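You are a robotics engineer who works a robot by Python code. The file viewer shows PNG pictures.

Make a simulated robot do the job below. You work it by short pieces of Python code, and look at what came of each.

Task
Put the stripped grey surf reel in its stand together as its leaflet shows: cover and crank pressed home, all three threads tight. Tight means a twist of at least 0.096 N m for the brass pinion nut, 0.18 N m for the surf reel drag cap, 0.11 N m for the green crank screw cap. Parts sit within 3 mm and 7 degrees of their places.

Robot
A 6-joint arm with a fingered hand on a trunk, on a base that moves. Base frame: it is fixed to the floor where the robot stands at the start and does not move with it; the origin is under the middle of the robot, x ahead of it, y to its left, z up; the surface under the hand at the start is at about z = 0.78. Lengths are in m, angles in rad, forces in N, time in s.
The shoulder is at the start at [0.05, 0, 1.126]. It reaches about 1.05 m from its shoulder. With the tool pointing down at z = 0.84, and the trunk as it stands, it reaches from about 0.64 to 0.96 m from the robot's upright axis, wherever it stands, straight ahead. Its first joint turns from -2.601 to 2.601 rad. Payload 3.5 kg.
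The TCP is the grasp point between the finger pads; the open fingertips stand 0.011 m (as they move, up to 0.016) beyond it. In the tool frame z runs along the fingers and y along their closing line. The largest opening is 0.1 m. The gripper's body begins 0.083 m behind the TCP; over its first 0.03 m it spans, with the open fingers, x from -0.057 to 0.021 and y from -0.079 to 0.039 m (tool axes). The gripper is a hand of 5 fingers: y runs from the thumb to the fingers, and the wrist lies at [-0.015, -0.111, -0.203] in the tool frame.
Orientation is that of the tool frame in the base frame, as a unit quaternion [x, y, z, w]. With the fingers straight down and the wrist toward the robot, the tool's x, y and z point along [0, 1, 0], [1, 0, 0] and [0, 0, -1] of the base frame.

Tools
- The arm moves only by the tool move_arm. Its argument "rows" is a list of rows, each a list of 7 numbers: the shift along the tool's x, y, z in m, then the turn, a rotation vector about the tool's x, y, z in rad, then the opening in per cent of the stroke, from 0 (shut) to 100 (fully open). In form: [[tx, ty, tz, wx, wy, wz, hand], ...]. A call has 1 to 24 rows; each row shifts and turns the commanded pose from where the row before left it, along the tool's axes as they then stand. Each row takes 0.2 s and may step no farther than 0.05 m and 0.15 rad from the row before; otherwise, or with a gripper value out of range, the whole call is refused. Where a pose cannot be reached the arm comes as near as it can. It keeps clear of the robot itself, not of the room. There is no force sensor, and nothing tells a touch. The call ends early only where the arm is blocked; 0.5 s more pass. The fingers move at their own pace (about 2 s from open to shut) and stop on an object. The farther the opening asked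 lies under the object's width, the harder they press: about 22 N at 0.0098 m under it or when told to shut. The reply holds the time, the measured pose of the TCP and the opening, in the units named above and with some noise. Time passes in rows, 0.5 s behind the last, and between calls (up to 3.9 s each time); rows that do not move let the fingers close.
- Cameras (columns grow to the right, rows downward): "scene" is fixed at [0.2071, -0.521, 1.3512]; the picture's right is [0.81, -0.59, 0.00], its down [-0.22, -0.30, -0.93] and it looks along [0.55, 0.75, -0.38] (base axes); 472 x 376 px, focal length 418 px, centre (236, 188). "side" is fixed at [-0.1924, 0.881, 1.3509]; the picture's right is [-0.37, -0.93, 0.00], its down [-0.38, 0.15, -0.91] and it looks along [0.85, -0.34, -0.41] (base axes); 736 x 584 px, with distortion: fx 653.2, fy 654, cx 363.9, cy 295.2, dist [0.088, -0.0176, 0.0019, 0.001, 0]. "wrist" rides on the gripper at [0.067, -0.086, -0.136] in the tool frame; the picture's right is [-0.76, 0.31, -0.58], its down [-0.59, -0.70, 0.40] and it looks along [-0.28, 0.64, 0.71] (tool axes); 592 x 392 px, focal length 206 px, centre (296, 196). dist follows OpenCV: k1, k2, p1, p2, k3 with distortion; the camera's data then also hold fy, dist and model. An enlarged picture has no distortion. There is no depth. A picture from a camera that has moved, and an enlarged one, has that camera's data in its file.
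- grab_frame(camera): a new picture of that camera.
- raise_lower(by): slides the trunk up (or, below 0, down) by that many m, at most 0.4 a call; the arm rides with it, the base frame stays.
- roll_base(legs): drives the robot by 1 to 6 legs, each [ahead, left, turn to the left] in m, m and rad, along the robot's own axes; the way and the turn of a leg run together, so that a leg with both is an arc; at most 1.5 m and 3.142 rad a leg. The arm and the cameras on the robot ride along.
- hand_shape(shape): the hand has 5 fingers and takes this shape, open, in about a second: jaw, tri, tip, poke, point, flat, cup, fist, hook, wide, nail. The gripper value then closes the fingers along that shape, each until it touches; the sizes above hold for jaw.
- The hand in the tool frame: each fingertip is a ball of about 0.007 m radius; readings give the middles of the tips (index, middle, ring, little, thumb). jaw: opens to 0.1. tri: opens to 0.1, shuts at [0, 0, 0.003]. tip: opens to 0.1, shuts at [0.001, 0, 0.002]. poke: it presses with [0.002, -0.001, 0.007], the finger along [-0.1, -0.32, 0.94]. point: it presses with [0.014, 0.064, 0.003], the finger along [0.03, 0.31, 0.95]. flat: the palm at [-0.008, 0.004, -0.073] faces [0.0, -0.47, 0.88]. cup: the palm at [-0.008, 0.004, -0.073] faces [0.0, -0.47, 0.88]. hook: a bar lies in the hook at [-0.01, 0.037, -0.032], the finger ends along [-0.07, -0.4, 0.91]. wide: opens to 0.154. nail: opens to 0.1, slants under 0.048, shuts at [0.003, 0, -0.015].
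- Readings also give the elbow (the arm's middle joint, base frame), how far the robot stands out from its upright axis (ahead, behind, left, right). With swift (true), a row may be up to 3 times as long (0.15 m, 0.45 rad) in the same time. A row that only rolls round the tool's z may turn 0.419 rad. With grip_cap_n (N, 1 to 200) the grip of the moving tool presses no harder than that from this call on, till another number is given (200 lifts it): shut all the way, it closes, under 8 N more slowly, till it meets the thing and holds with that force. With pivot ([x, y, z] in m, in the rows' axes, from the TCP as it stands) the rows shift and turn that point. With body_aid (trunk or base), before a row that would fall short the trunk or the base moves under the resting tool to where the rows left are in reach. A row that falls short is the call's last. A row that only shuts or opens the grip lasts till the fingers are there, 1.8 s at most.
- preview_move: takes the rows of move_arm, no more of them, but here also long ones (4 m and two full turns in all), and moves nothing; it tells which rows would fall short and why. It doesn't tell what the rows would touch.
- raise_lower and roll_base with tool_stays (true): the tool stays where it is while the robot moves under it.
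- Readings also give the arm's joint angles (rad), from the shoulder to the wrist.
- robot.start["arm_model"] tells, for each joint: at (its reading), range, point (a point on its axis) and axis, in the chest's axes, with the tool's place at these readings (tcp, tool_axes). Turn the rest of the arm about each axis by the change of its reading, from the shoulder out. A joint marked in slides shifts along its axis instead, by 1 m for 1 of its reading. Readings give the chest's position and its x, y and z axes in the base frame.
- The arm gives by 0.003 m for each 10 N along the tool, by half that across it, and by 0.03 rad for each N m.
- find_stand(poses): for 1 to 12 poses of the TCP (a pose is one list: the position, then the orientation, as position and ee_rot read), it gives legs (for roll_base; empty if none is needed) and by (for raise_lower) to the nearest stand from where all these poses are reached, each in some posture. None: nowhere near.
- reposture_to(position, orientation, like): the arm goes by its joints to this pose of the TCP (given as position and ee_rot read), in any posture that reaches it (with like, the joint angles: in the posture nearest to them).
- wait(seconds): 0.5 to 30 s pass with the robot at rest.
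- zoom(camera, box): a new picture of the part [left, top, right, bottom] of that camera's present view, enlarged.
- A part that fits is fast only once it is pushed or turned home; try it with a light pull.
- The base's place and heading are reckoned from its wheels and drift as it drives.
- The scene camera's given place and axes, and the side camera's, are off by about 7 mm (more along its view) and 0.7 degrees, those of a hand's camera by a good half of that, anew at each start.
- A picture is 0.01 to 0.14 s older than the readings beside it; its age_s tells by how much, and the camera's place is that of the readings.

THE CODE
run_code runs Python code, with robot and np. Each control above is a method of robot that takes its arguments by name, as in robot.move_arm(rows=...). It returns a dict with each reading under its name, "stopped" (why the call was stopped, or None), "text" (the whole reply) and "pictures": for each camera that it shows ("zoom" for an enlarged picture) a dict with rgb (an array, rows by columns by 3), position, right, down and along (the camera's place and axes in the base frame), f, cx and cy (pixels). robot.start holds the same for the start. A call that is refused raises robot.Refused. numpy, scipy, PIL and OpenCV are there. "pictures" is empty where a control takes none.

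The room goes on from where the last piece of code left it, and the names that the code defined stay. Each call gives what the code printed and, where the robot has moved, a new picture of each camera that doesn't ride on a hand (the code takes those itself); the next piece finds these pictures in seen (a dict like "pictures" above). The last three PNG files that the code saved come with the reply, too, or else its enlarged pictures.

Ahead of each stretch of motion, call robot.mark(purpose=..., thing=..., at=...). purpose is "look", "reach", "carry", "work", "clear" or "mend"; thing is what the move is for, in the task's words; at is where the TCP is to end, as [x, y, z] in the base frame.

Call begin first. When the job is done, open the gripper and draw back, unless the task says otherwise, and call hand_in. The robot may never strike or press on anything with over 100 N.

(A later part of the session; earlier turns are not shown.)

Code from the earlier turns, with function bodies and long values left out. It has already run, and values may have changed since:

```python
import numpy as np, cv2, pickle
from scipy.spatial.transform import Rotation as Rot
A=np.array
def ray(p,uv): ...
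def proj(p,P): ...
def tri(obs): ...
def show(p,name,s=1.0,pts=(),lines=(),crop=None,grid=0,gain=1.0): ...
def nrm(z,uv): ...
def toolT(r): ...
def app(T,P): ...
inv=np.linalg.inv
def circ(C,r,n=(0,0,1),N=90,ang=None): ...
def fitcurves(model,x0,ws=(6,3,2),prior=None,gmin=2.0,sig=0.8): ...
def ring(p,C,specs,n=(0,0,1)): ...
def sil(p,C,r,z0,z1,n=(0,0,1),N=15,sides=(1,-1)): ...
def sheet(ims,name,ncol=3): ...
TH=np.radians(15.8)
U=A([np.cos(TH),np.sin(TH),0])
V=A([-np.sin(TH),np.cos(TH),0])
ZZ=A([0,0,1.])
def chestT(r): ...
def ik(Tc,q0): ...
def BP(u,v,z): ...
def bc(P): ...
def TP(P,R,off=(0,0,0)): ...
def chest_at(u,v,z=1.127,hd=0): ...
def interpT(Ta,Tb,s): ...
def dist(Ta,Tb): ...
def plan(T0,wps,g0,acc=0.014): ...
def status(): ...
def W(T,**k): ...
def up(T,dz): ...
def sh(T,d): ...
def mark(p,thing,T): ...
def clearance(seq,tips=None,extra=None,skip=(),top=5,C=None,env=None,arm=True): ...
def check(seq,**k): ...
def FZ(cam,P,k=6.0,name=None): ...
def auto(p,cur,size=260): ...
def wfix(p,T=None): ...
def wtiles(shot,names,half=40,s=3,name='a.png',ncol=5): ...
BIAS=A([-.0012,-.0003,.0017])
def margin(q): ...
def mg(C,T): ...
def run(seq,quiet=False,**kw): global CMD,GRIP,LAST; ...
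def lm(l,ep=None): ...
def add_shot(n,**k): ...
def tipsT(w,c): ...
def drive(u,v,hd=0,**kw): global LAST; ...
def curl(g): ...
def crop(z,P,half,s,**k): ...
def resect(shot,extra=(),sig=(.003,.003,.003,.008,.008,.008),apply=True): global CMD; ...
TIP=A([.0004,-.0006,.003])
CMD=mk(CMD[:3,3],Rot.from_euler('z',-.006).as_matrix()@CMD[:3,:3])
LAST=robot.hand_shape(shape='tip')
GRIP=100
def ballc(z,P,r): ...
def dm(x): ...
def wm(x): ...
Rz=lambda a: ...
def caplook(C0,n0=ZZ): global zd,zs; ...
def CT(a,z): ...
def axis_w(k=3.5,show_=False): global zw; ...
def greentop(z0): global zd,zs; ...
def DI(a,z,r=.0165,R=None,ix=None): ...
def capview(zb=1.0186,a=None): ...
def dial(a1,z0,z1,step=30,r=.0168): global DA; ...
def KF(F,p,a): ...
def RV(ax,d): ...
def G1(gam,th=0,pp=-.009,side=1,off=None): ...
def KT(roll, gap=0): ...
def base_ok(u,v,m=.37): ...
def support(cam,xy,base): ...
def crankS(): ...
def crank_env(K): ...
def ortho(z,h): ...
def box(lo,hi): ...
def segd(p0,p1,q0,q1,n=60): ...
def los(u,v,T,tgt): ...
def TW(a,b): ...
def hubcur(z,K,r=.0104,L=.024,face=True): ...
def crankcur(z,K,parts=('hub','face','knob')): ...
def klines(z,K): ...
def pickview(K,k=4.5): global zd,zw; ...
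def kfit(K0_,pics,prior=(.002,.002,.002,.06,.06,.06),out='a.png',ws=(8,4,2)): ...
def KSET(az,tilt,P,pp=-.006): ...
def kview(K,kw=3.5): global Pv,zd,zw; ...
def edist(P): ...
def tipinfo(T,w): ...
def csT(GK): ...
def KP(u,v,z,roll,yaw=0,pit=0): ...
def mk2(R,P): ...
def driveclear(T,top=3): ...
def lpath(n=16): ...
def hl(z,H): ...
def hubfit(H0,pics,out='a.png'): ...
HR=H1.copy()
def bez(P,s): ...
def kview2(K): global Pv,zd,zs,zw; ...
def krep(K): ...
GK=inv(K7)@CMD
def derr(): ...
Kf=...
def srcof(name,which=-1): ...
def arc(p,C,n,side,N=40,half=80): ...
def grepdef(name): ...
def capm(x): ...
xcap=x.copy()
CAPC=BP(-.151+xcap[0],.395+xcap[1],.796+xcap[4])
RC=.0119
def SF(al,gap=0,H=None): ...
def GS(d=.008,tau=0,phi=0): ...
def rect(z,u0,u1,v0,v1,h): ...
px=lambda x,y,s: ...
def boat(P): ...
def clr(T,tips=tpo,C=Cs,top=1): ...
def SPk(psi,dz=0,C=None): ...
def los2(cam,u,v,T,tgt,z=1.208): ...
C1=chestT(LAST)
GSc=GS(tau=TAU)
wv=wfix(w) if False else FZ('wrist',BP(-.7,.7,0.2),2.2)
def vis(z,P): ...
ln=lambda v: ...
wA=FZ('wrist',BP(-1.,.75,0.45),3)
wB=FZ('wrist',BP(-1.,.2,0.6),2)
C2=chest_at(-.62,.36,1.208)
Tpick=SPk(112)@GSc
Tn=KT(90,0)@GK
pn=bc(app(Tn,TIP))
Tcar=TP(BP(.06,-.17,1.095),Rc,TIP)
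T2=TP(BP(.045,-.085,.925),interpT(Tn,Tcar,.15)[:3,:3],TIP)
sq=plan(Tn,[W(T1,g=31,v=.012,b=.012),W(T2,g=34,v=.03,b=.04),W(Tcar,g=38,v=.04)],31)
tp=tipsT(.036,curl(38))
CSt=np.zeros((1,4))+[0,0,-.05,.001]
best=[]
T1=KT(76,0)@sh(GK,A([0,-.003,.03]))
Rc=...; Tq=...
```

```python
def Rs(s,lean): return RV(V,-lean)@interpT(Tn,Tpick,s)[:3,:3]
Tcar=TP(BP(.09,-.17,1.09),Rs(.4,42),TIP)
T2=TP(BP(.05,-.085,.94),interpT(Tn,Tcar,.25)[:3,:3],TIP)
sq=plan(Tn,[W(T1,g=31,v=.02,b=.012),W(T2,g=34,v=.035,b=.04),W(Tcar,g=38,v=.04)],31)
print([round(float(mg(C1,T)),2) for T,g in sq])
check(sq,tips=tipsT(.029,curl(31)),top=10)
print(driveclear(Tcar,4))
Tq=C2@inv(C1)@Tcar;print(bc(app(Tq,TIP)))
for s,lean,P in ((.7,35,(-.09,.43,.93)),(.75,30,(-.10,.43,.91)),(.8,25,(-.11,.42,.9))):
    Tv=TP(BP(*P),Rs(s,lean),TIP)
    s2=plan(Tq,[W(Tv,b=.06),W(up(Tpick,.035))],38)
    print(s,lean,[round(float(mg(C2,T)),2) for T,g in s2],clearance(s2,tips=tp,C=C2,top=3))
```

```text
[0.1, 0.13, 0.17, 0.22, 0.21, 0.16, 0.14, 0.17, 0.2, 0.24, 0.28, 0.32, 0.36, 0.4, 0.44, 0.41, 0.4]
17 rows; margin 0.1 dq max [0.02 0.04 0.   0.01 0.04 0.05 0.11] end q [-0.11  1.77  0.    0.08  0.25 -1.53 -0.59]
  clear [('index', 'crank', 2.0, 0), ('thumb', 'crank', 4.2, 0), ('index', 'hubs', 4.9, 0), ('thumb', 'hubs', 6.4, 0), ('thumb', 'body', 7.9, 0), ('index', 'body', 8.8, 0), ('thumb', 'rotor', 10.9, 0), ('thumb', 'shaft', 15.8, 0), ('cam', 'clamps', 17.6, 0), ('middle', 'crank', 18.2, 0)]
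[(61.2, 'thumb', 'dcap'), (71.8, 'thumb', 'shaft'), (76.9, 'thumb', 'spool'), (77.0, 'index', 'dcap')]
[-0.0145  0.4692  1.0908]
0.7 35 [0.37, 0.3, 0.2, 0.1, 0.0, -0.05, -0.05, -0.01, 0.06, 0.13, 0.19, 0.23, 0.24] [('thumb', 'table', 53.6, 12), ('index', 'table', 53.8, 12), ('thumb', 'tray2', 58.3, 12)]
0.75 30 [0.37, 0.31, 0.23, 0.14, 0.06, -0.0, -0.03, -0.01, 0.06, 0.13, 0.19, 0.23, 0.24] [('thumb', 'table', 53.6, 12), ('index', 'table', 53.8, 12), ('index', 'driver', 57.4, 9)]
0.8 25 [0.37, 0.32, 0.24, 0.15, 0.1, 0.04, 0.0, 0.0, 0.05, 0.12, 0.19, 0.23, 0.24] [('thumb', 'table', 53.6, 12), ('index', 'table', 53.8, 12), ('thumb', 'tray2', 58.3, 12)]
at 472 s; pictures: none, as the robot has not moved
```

```python
Tcar=TP(BP(.135,-.17,1.09),Rs(.7,50),TIP)
T2=TP(BP(.06,-.085,.94),interpT(Tn,Tcar,.22)[:3,:3],TIP)
sq=plan(Tn,[W(T1,g=32,v=.02,b=.012),W(T2,g=35,v=.035,b=.04),W(Tcar,g=40,v=.042)],32)
print([round(float(mg(C1,T)),2) for T,g in sq])
check(sq[3:],tips=tipsT(.032,curl(33)),top=8)
print(driveclear(Tcar,4))
Tq=C2@inv(C1)@Tcar
s2=plan(Tq,[W(up(Tpick,.035))],40);print([round(float(mg(C2,T)),2) for T,g in s2],clearance(s2,tips=tp,C=C2,top=3))
```

```text
[0.1, 0.13, 0.18, 0.22, 0.22, 0.18, 0.15, 0.14, 0.16, 0.2, 0.24, 0.29, 0.34, 0.39, 0.44, 0.46, 0.46, 0.36, 0.24, 0.22, 0.23, 0.25, 0.26]
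20 rows; margin 0.14 dq max [0.02 0.03 0.   0.01 0.06 0.05 0.13] end q [-0.1   1.75  0.    0.05  0.37 -1.27 -1.37]
  clear [('thumb', 'body', 12.0, 0), ('thumb', 'rotor', 13.3, 0), ('thumb', 'crank', 14.4, 0), ('thumb', 'hubs', 16.2, 0), ('index', 'crank', 17.7, 0), ('thumb', 'shaft', 17.9, 0), ('index', 'body', 18.9, 0), ('index', 'hubs', 19.3, 0)]
[(91.9, 'thumb', 'dcap'), (95.0, 'thumb', 'spool'), (106.9, 'index', 'spool'), (107.2, 'index', 'clamps')]
[0.25, 0.22, 0.18, 0.16, 0.15, 0.16, 0.18, 0.21, 0.23, 0.24] [('thumb', 'table', 53.6, 9), ('index', 'table', 53.8, 9), ('thumb', 'tray2', 58.3, 9)]
at 472 s; pictures: none, as the robot has not moved
```

```python
mark('clear','crank',Tcar)
run([(Tn,0),(Tn,32),(Tn,32)])
Pv=app(KT(90,0),A([.03,-.025,0]));zs=FZ('scene',Pv,6);zd=FZ('side',Pv,6)
Kf3=kfit(Kf,[(zd,['knob']),(zs,['hubback','knob','stem'])],prior=(.001,.002,.001,.03,.1,.03),out='c.png',ws=(8,4,2));krep(Kf3)
z=FZ('wrist',HR+.002*V,4);show(z,'a.png',2,gain=1.6)
```

```text
t 474.2 bench [-0.0017 -0.0582  0.8844] err mm [  4.8 -15.2   1.2] rot [ 0.0005  0.0018 -0.0233] w 0.0366 chest z 1.2078
   tips [[-0.0001, 0.0226, 0.004], [-0.0094, -0.0119, -0.0343], [-0.0235, -0.0168, -0.0418], [-0.0326, -0.0162, -0.05], [-0.0002, -0.0239, 0.0023]] q [-0.222, 1.295, 0.0, 0.19, 0.428, -1.939, 0.552]
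fit [0.08 0.02 0.17] [ 0.01  0.13 -0.08] 0.4278319675987019
face u,v,z mm [-0.09 -0.27 -0.02] pin tip [ 0.1  11.23 -0.16] rot about (down,V,U) [ 0.98  0.39 -0.7 ]
at 474 s; pictures: scene, side, c.png, a.png
```

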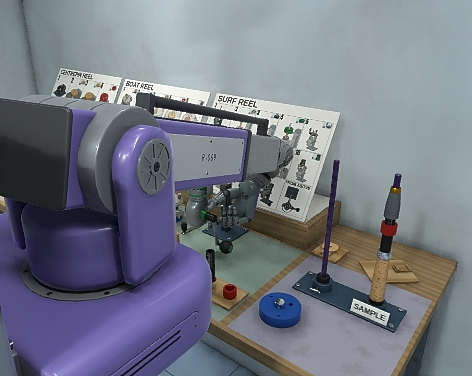

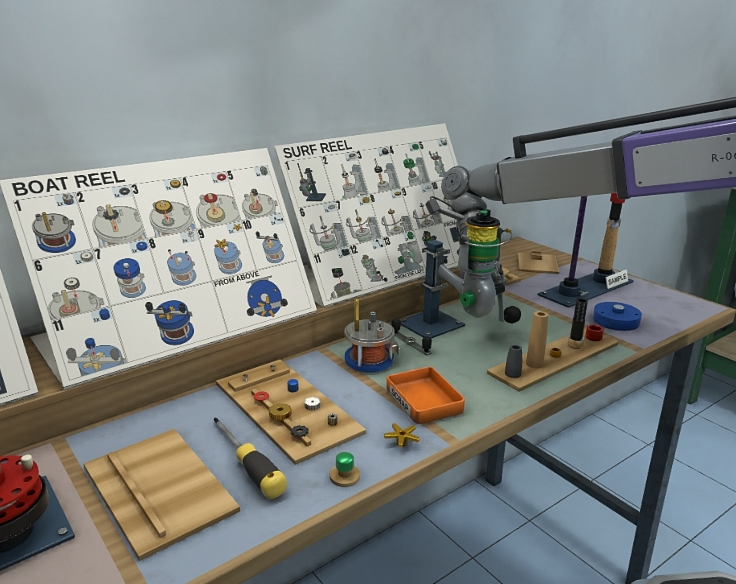

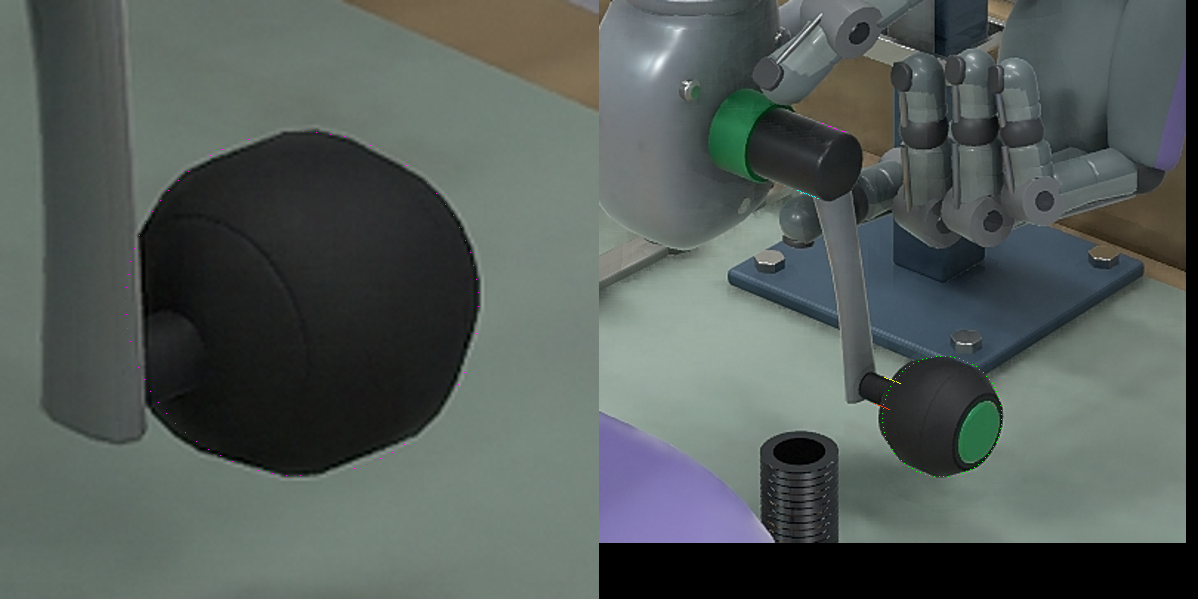

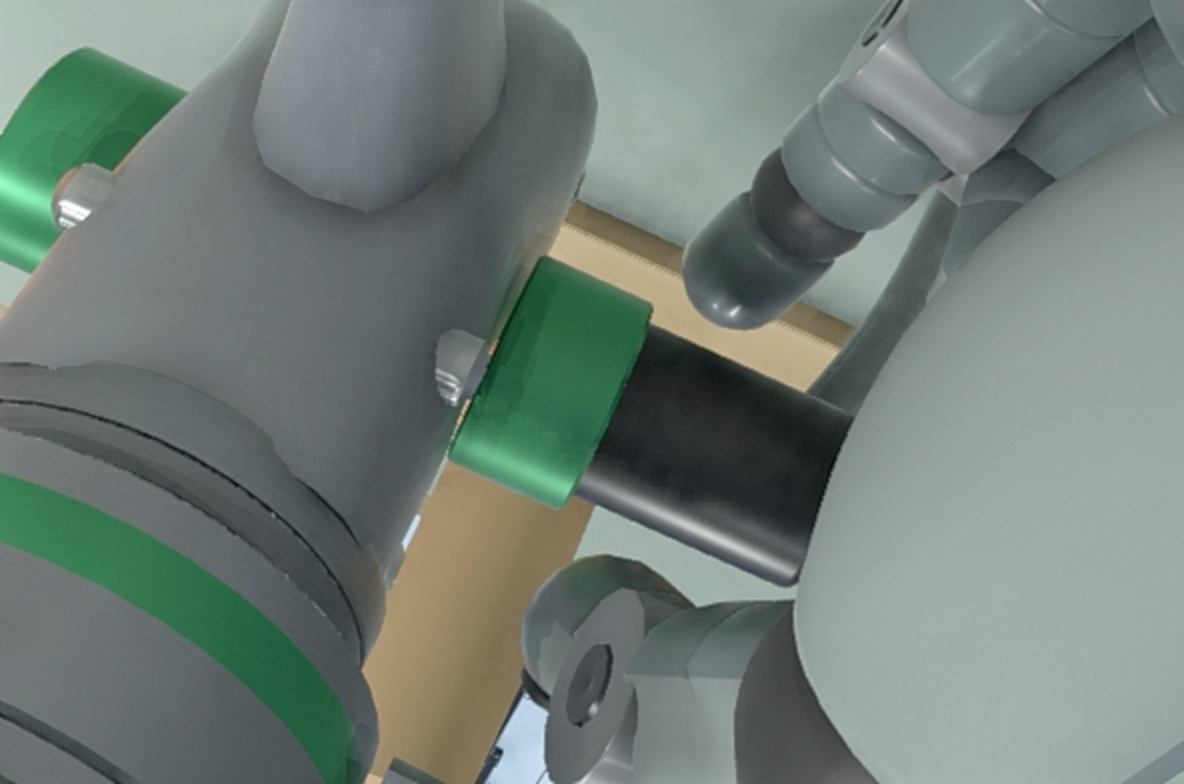

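```python
run(sq)
Pv=app(KT(90,0),A([.03,-.025,0]));zs=FZ('scene',Pv,6);zd=FZ('side',Pv,6)
Kf3=kfit(Kf,[(zd,['knob']),(zs,['hubback','knob','stem'])],prior=(.001,.002,.001,.03,.1,.03),out='c.png',ws=(8,4,2));krep(Kf3)
```

```text
t 479.8 bench [ 0.1317 -0.1879  1.0939] err mm [  2.4 -19.2   1.1] rot [ 0.0016  0.0026 -0.032 ] w 0.0416 chest z 1.2078
   tips [[0.0001, 0.0268, 0.0046], [-0.0095, -0.0107, -0.0329], [-0.0239, -0.0172, -0.0416], [-0.0328, -0.0156, -0.0485], [0.0004, -0.0266, 0.0023]] q [-0.066, 1.751, 0.0, 0.047, 0.368, -1.276, -1.365]
fit [0.08 0.05 0.13] [ 0.07  0.05 -0.1 ] 0.4586989733251965
face u,v,z mm [-0.13 -0.24 -0.02] pin tip [ 0.08 11.26 -0.16] rot about (down,V,U) [ 1.03  0.31 -0.71]
at 480 s; pictures: scene, side, c.png
```

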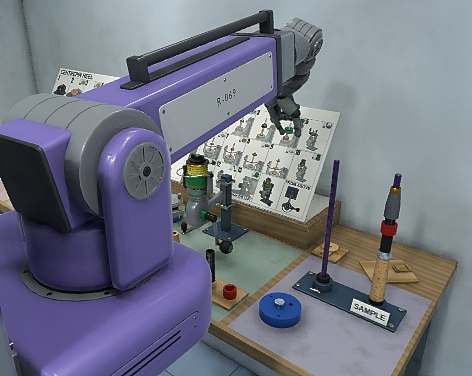

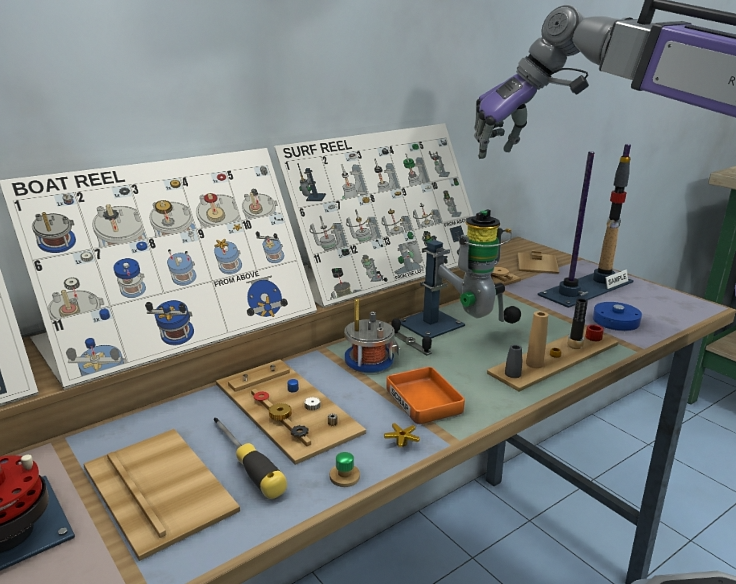

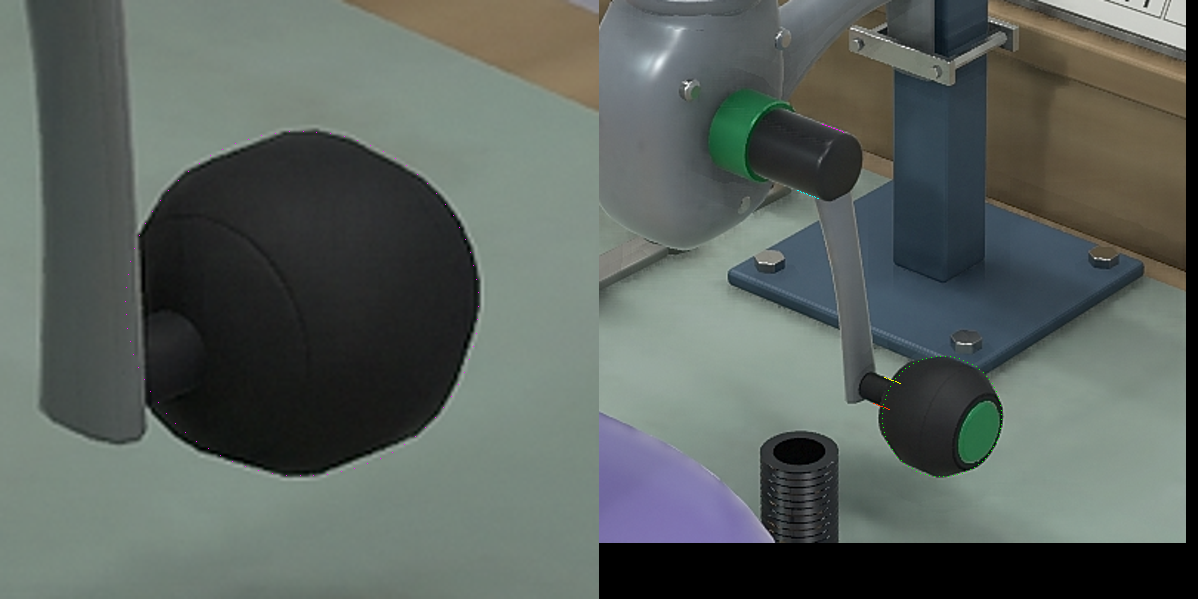

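```python
mark('reach','green crank screw cap',Tpick)
drive(-.62,.35)
print(bc(CMD[:3,3]),bc(chestT(LAST)[:3,3]))
add_shot('c1');wtiles('c1',['sbolt','boltBL','boltFR','boatpin','leafTL','cork','cone','star','wgear'],half=90,s=1.4)
show(FZ('wrist',app(CMD,A([-.05,.1,.1])),1),'b.png',2,gain=1.2)
```

```text
leg [-0.118  0.613 -0.007]
reading - guess [ -0.9464 -16.9893  -1.9167]
t 483.5 bench [0.0355 0.4054 1.0926] err mm [ -2.1 -17.3  -0.2] rot [ 0.0007  0.0021 -0.0213] w 0.0416 chest z 1.2088
   tips [[0.0001, 0.0268, 0.0046], [-0.0095, -0.0107, -0.0329], [-0.0239, -0.0172, -0.0416], [-0.0328, -0.0156, -0.0485], [0.0004, -0.0266, 0.0023]] q [-0.065, 1.752, 0.0, 0.047, 0.372, -1.281, -1.374]
[0.0423 0.4214 1.0928] [-0.6174  0.3369  1.2088]
sbolt out
boltBL out
boltFR out
boatpin out
leafTL out
cork out
cone out
star out
Traceback (most recent call last):
  File "code336", line 4, in <module>
    add_shot('c1');wtiles('c1',['sbolt','boltBL','boltFR','boatpin','leafTL','cork','cone','star','wgear'],half=90,s=1.4)
                   ~~~~~~^^^^^^^^^^^^^^^^^^^^^^^^^^^^^^^^^^^^^^^^^^^^^^^^^^^^^^^^^^^^^^^^^^^^^^^^^^^^^^^^^^^^^^^^^^^^^^^^
  File "code51", line 23, in wtiles
    z=FZ('wrist',P,6);c=proj(z,P);I,o=tile(z,c,half,s,k,mark=c);ts.append(I);MO[shot,k]=o;WZ[shot,k]=z
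                                      ~~~~^^^^^^^^^^^^^^^^^^^^^
  File "code10", line 13, in tile
    I=Image.fromarray(t).resize((2*half*s,2*half*s),Image.BICUBIC); d=ImageDraw.Draw(I)
TypeError: 'float' object cannot be interpreted as an integer
at 484 s; pictures: scene, side, 1295_zoom.png
```

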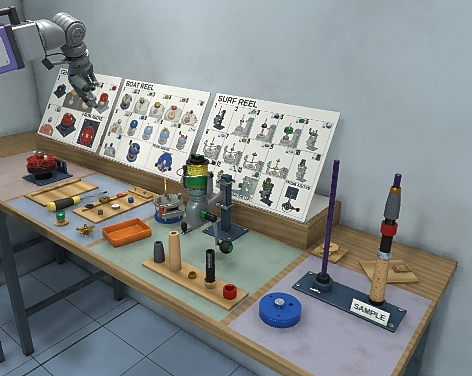

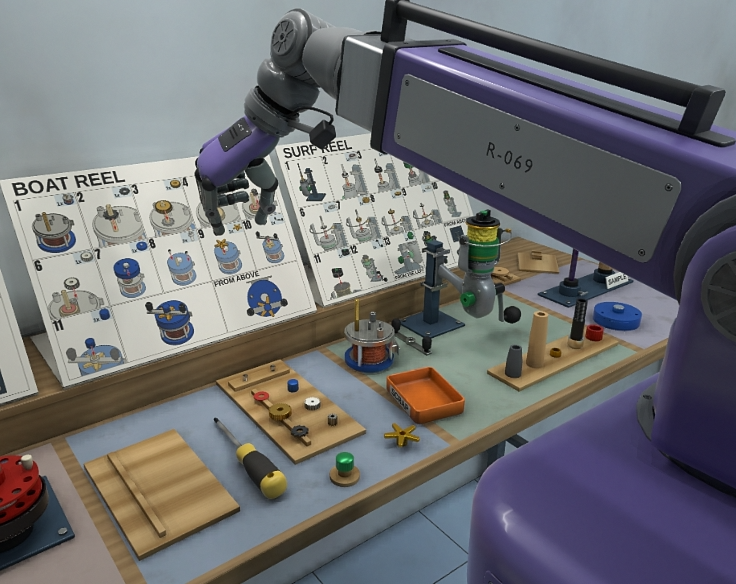

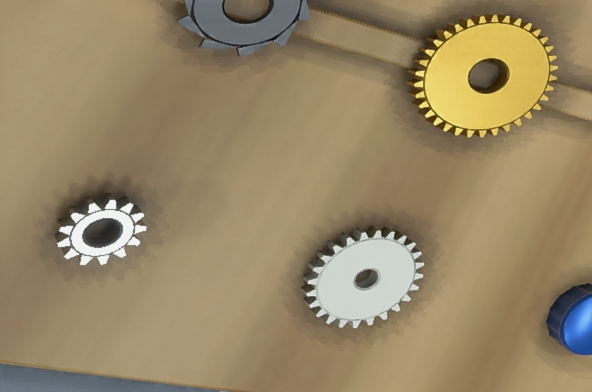

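```python
zc=FZ('side',CAPC,6);zcs=FZ('scene',CAPC,6)
def capm2(x):
    C=BP(-.151+x[0],.395+x[1],0);R=.020+x[2];r=.012+x[3];zb=.796+x[4];zt=.8085+x[5];zd_=.7853+x[6]
    o=[]
    for z in (zc,zcs):
        o+=ring(z,C,[(R,.7803+x[7],[(-70,70)]),(r,zb,[(-70,70)])],ZZ)
        o+=sil(z,C,r,zb+.001,zt-.002,ZZ)
    o+=ring(zc,C,[(R,zd_,[(95,130)]),(R,zd_,[(-130,-95)]),(r,zt,[(95,125)]),(r,zt,[(-125,-95)])],ZZ)
    return o
x,e=fitcurves(capm2,np.r_[xcap,0],ws=(8,4,2),prior=[.004,.004,.002,.001,.003,.003,.002,.002]);print(x*1000,e)
cur=capm2(x);sheet([auto(z,[c for c in cur if c[0] is z],600) for z in (zc,zcs)],'a.png',2)
wf=wfix(robot.grab_frame(camera='wrist')['pictures']['wrist']);show(wf,'b.png',2,gain=1.2,pts=[proj(wf,lm('wgear')),proj(wf,CAPC)])
Pp=app(CMD,TIP);zd=FZ('side',Pp,5);zs=FZ('scene',Pp,6);tps_=[app(CMD,A(LAST['fingertips'][i])) for i in (0,4)]
sheet([crop(zd,Pp,200,1.5,lines=[ballc(zd,t,.0075) for t in tps_]),crop(zs,Pp,100,3,lines=[ballc(zs,t,.0075) for t in tps_])],'c.png',2)
```

```text
[-0.1406  1.0869 -0.2647 -0.178   0.4538  0.6168 -0.5229 -1.6479] 0.03170056585760948
at 484 s; pictures: a.png, b.png, c.png
```

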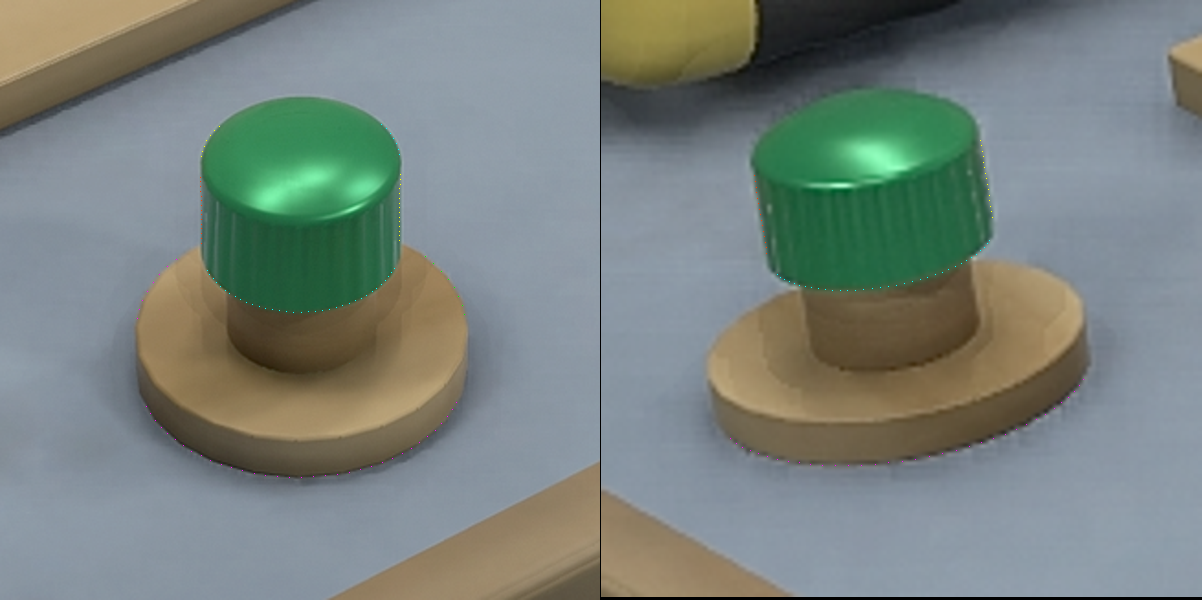

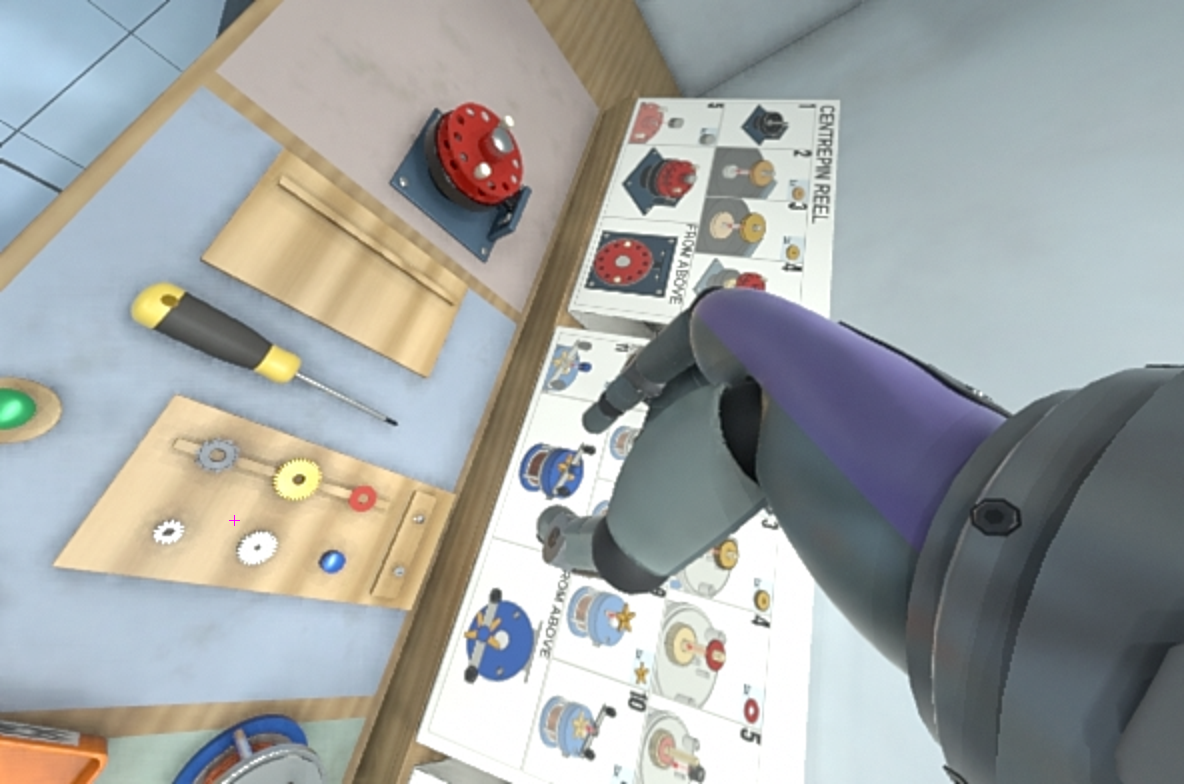

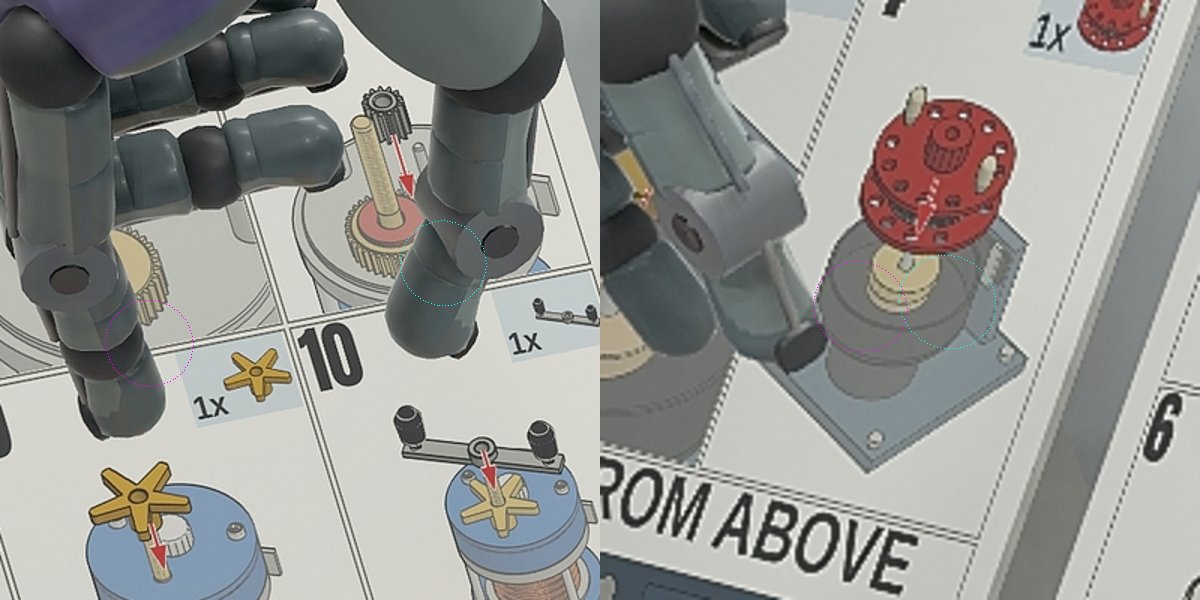

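```python
CAPC=BP(-.151+x[0],.395+x[1],.796+x[4]);print(bc(CAPC),bc(lm('wgear')))
Pg=BP(0.0,.385,.79);zd=FZ('side',Pg,5);zs=FZ('scene',Pg,6);zw=FZ('wrist',Pg+.015*U*-1+.02*V*-1,3)
show(zd,'a.png',1.6,gain=1.2,grid=50);show(zs,'b.png',2.5,gain=1.2,grid=50);show(zw,'c.png',2,gain=1.0,grid=50)
```

```text
[-0.1511  0.3961  0.7965] [0.0015 0.3464 0.7957]
at 484 s; pictures: a.png, b.png, c.png
```

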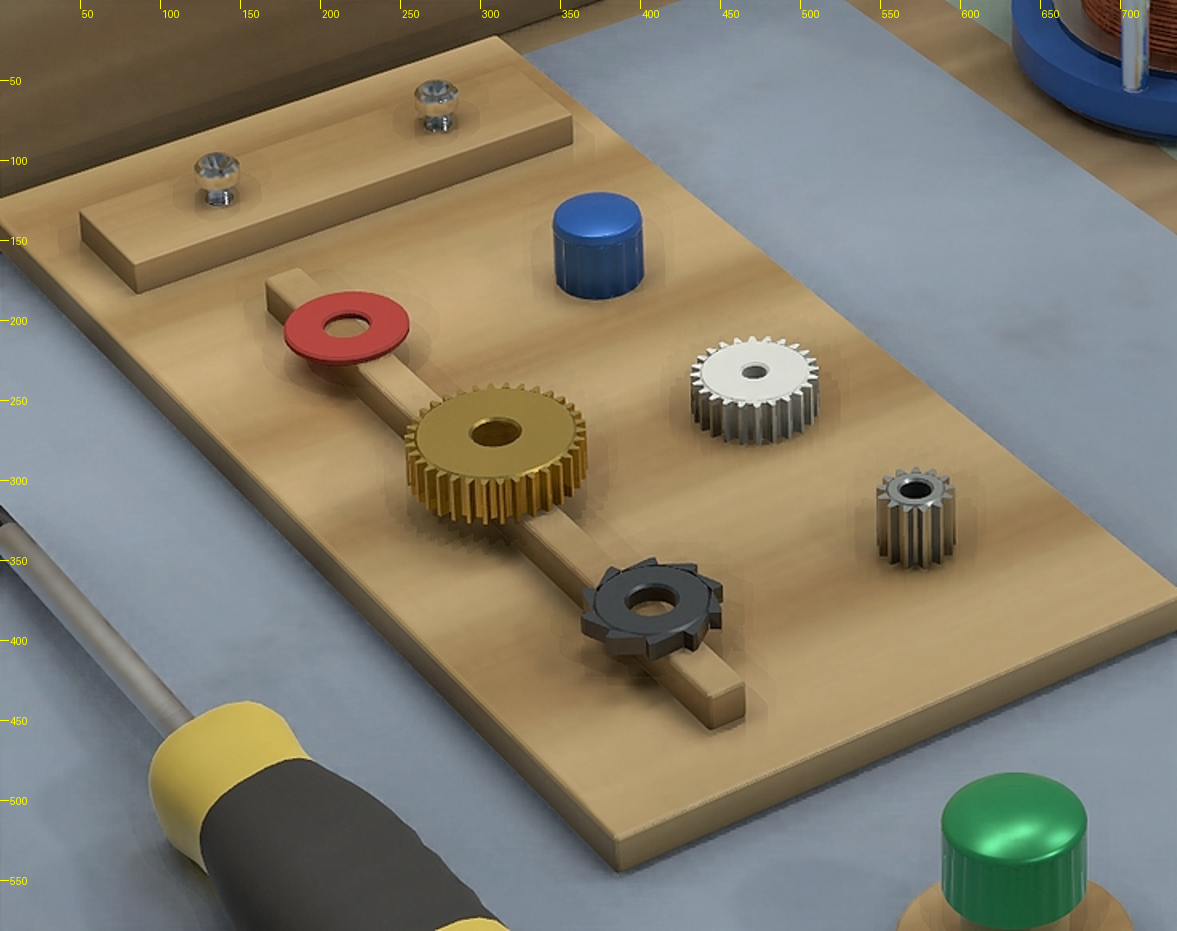

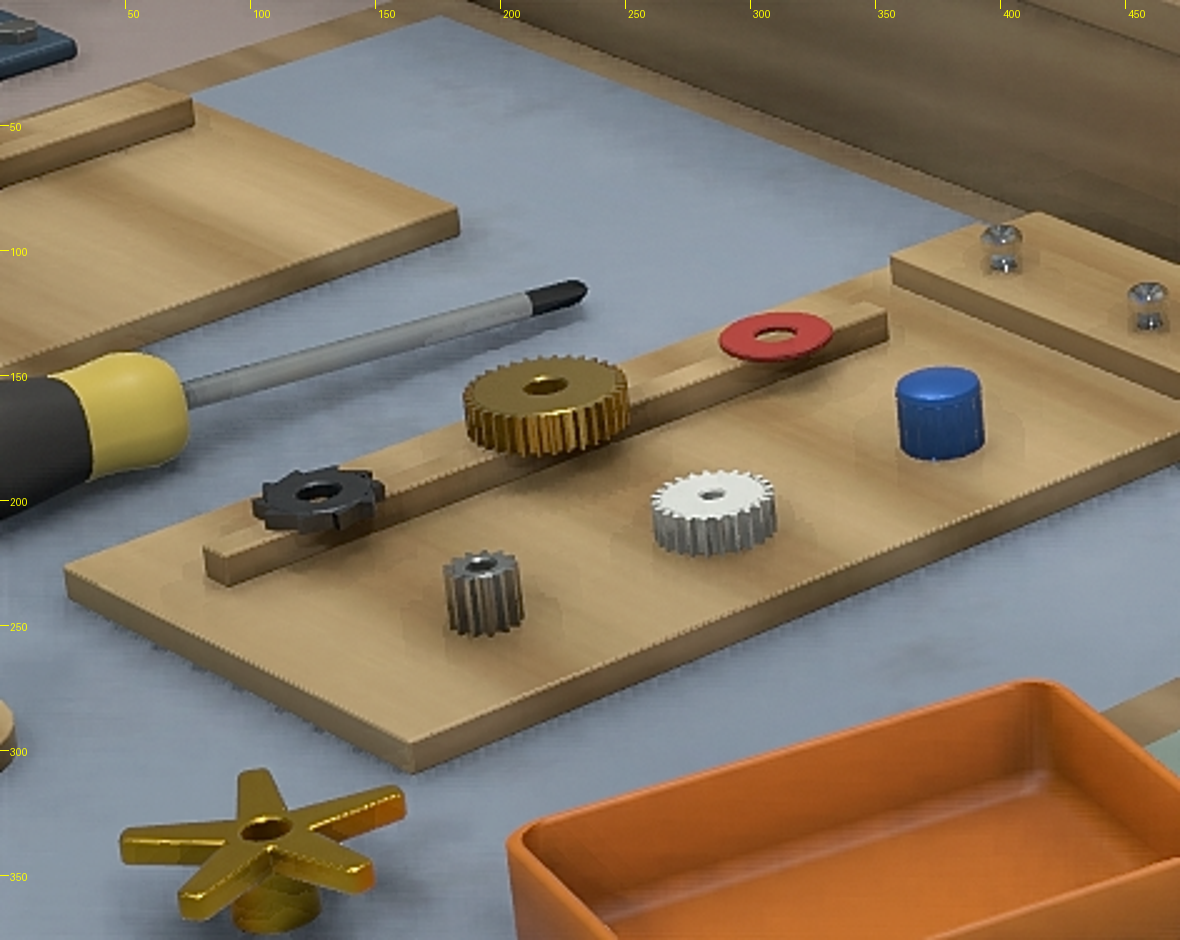

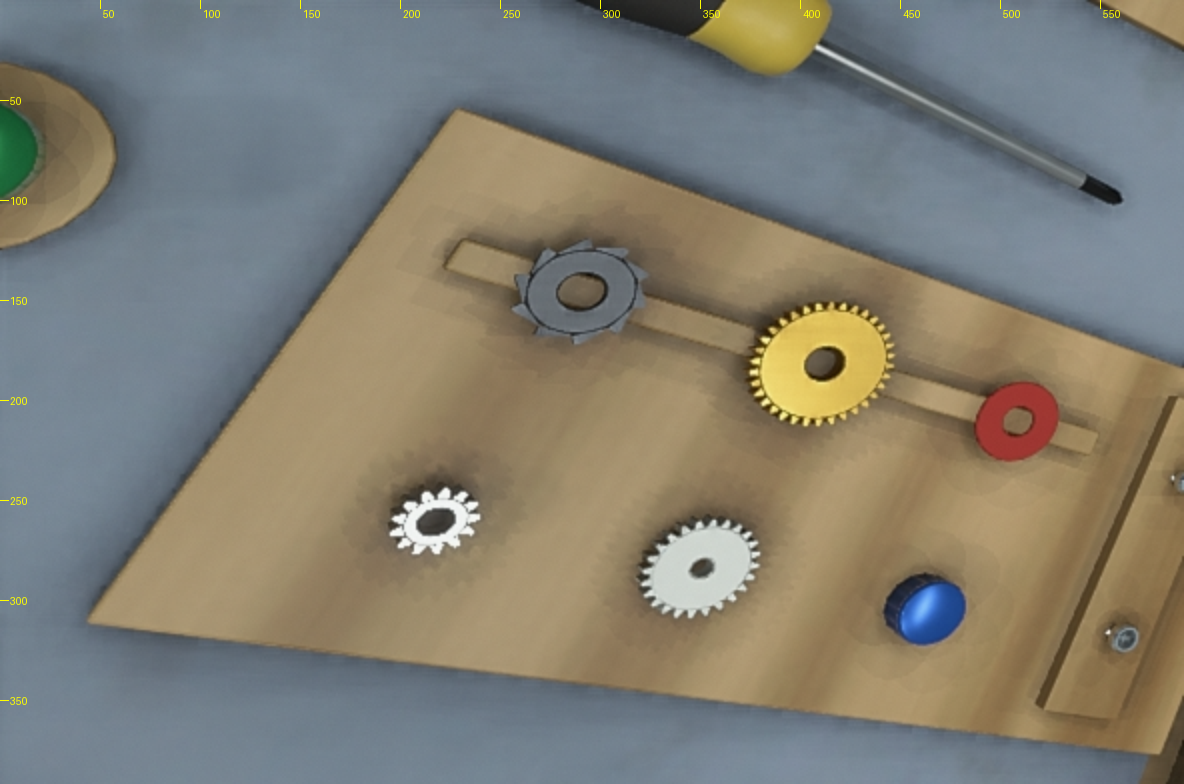

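```python
PK={'red':((347,325),(776,334),(1018,421)),'brass':((495,432),(545,385),(824,363)),'ratchet':((652,599),(318,491),(581,292)),'pinion':((916,488),(483,564),(436,521)),'wg':((754,372),(712,495),(702,568))}
LM2={};ex=[]
for k,(a,b,c) in PK.items():
    P,er=tri([(zd,(A(a)+.5)/1.6-.5),(zs,(A(b)+.5)/2.5-.5)]);LM2[k]=P;print(k,bc(P),np.round(er,4));ex.append((P,nrm(zw,(A(c)+.5)/2-.5),1.5/1230))
P,er=tri([(zd,A([619,842])/1.6),(zs,A([65,570])/2.5)]);LM2['corner']=P;print(bc(P),er);ex.append((P,nrm(zw,A([458,110])/2),2/1230))
resect('c1',extra=ex,sig=(.02,.02,.002,.005,.005,.015));status()
Pp=app(CMD,TIP);zd=FZ('side',Pp,5);zs=FZ('scene',Pp,6);tps_=[app(CMD,A(LAST['fingertips'][i])) for i in (0,4)]
sheet([crop(zd,Pp,200,1.5,lines=[ballc(zd,t,.0075) for t in tps_]),crop(zs,Pp,100,3,lines=[ballc(zs,t,.0075) for t in tps_])],'c.png',2)
```

```text
red [0.0606 0.401  0.7965] [0. 0.]
brass [0.0027 0.4023 0.8037] [0. 0.]
ratchet [-0.0522  0.4032  0.7986] [0.0001 0.0001]
pinion [-0.053   0.3471  0.7995] [0.0001 0.0001]
wg [0.0016 0.3465 0.7954] [0. 0.]
[-0.0913  0.435   0.7853] [2.177202306377434e-05, 2.1772023063827677e-05]
offset u,v,z mm [-21.62  17.1   -1.61] rot [-0.0003  0.0038 -0.0146] res [ 0.4  0.5  0.6  0.2  0.6 -0.8 -0.1  0.8 -0.2 -0.5 -1.3 -0.4  1.2  0.5 -4.6 -0.1  0.8 -1. ]
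t 483.5 bench [0.0355 0.4054 1.0926] err mm [ 23.3 -27.8   1.4] rot [ 0.0053 -0.0039 -0.0342] w 0.0416 chest z 1.2088
   tips [[0.0001, 0.0268, 0.0046], [-0.0095, -0.0107, -0.0329], [-0.0239, -0.0172, -0.0416], [-0.0328, -0.0156, -0.0485], [0.0004, -0.0266, 0.0023]] q [-0.065, 1.752, 0.0, 0.047, 0.372, -1.281, -1.374]
at 484 s; pictures: c.png
```

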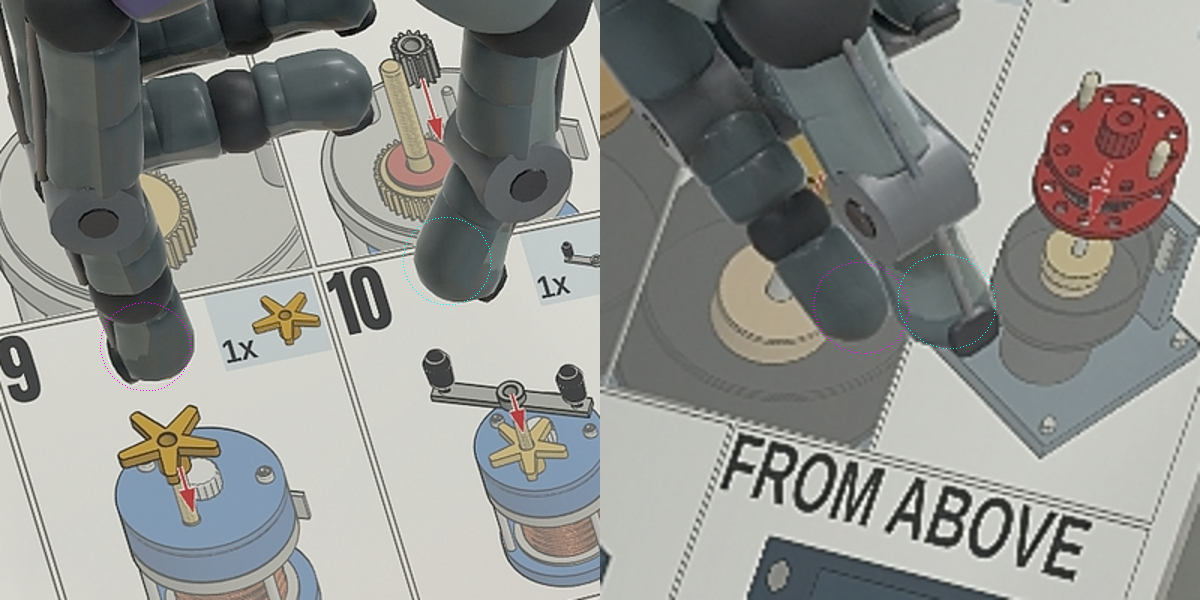

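```python
def chestW(): return CMD@inv(sh(toolT(LAST),-BIAS))@chestT(LAST)
def check(seq,**k):
    Cw=chestW();C=inv(Cw);q=A(LAST['joint angles']);Q=[]
    for T,g in seq: q,e=ik(C@T,q);Q.append(q)
    Q=A(Q);print(len(seq),'rows; margin',round(min(margin(q) for q in Q),2),'dq max',np.abs(np.diff(Q,axis=0)).max(0).round(2) if len(Q)>1 else '','end q',Q[-1].round(2));print('  clear',clearance(seq,C=Cw,**k))
C2=chestW();print(bc(C2[:3,3]),np.degrees(np.arctan2(C2[1,0],C2[0,0])-TH))
for tau in (8,5):
    g=GS(tau=tau);print(tau,[round(float(mg(C2,SF(al)@g)),2) for al in (12,8,0,-15,-30,-60,-90)],[(psi,round(float(mg(C2,SPk(psi)@g)),2),round(float(mg(C2,SPk(psi,.06)@g)),2)) for psi in (75,90,100,112)])
    print([(al,clr(SF(al)@g,C=C2)[0][:3]) for al in (15,10,5,0,-80,-85,-90)])
Tpick=SPk(100)@GSc
s2=plan(CMD,[W(up(Tpick,.07),g=38,v=.042,b=.04),W(up(Tpick,.028),g=38,v=.025)],GRIP)
print([round(float(mg(C2,T)),2) for T,g in s2]);check(s2,tips=tp,top=4)
```

```text
[-0.6301  0.3482  1.2128] -0.24453521895045016
8 [0.07, 0.11, 0.18, 0.38, 0.55, 0.43, 0.37] [(75, 0.07, -0.04), (90, 0.2, 0.1), (100, 0.28, 0.17), (112, 0.31, 0.19)]
[(15, ('wrist', 'boat', 6.4)), (10, ('palm', 'boat', 12.3)), (5, ('palm', 'boat', 13.7)), (0, ('palm', 'boat', 15.8)), (-80, ('cam', 'scrap', 22.7)), (-85, ('cam', 'scrap', 13.8)), (-90, ('cam', 'scrap', 5.3))]
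5 [0.11, 0.15, 0.23, 0.42, 0.54, 0.42, 0.35] [(75, 0.02, -0.09), (90, 0.15, 0.05), (100, 0.23, 0.13), (112, 0.32, 0.22)]
[(15, ('palm', 'boat', 10.7)), (10, ('palm', 'boat', 11.7)), (5, ('palm', 'boat', 12.8)), (0, ('palm', 'boat', 14.6)), (-80, ('cam', 'scrap', 14.5)), (-85, ('cam', 'scrap', 5.6)), (-90, ('cam', 'scrap', -3.0))]
[0.24, 0.2, 0.17, 0.14, 0.13, 0.13, 0.14, 0.18, 0.22, 0.23]
10 rows; margin 0.13 dq max [0.03 0.07 0.   0.01 0.05 0.06 0.08] end q [ 0.1   1.23  0.    0.05  0.58 -1.56 -1.91]
  clear [('thumb', 'table', 45.0, 9), ('index', 'table', 45.2, 9), ('index', 'driver', 53.8, 9), ('thumb', 'tray2', 56.7, 9)]
at 484 s; pictures: none, as the robot has not moved
```

```python
mark('reach','green crank screw cap',Tpick)
run(s2)
def clines(z,S): return [proj(z,circ(app(S,A([0,0,-d])),RC,S[:3,2])) for d in (0,.0126)]
Sp=SPk(100)
def cview(S,kw=4,half=(160,100)):
    global zw,zd,zs,Pv
    Pv=(app(S,A([0,0,-.006]))+app(CMD,TIP))/2;tb=[app(CMD,A(LAST['fingertips'][i])) for i in (0,4)]
    zw=FZ('wrist',Pv,kw);show(zw,'a.png',2,lines=clines(zw,S),gain=1.2)
    zd=FZ('side',Pv,6);zs=FZ('scene',Pv,6)
    crop(zd,Pv,half[0],3,lines=clines(zd,S)+[ballc(zd,t,.007) for t in tb]).save('b.png')
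    crop(zs,Pv,half[1],4,lines=clines(zs,S)+[ballc(zs,t,.007) for t in tb]).save('c.png')
cview(Sp)
```

```text
t 485.9 bench [-0.1367  0.3708  0.8365] err mm [ 20.3 -21.3   1.1] rot [ 0.0076 -0.0029 -0.0362] w 0.0408 chest z 1.2088
   tips [[0.0002, 0.0261, 0.0037], [-0.0095, -0.0107, -0.0329], [-0.0239, -0.0172, -0.0416], [-0.0328, -0.0156, -0.0485], [0.0004, -0.0266, 0.0023]] q [0.103, 1.232, 0.0, 0.042, 0.586, -1.564, -1.915]
at 486 s; pictures: scene, side, a.png, b.png, c.png
```

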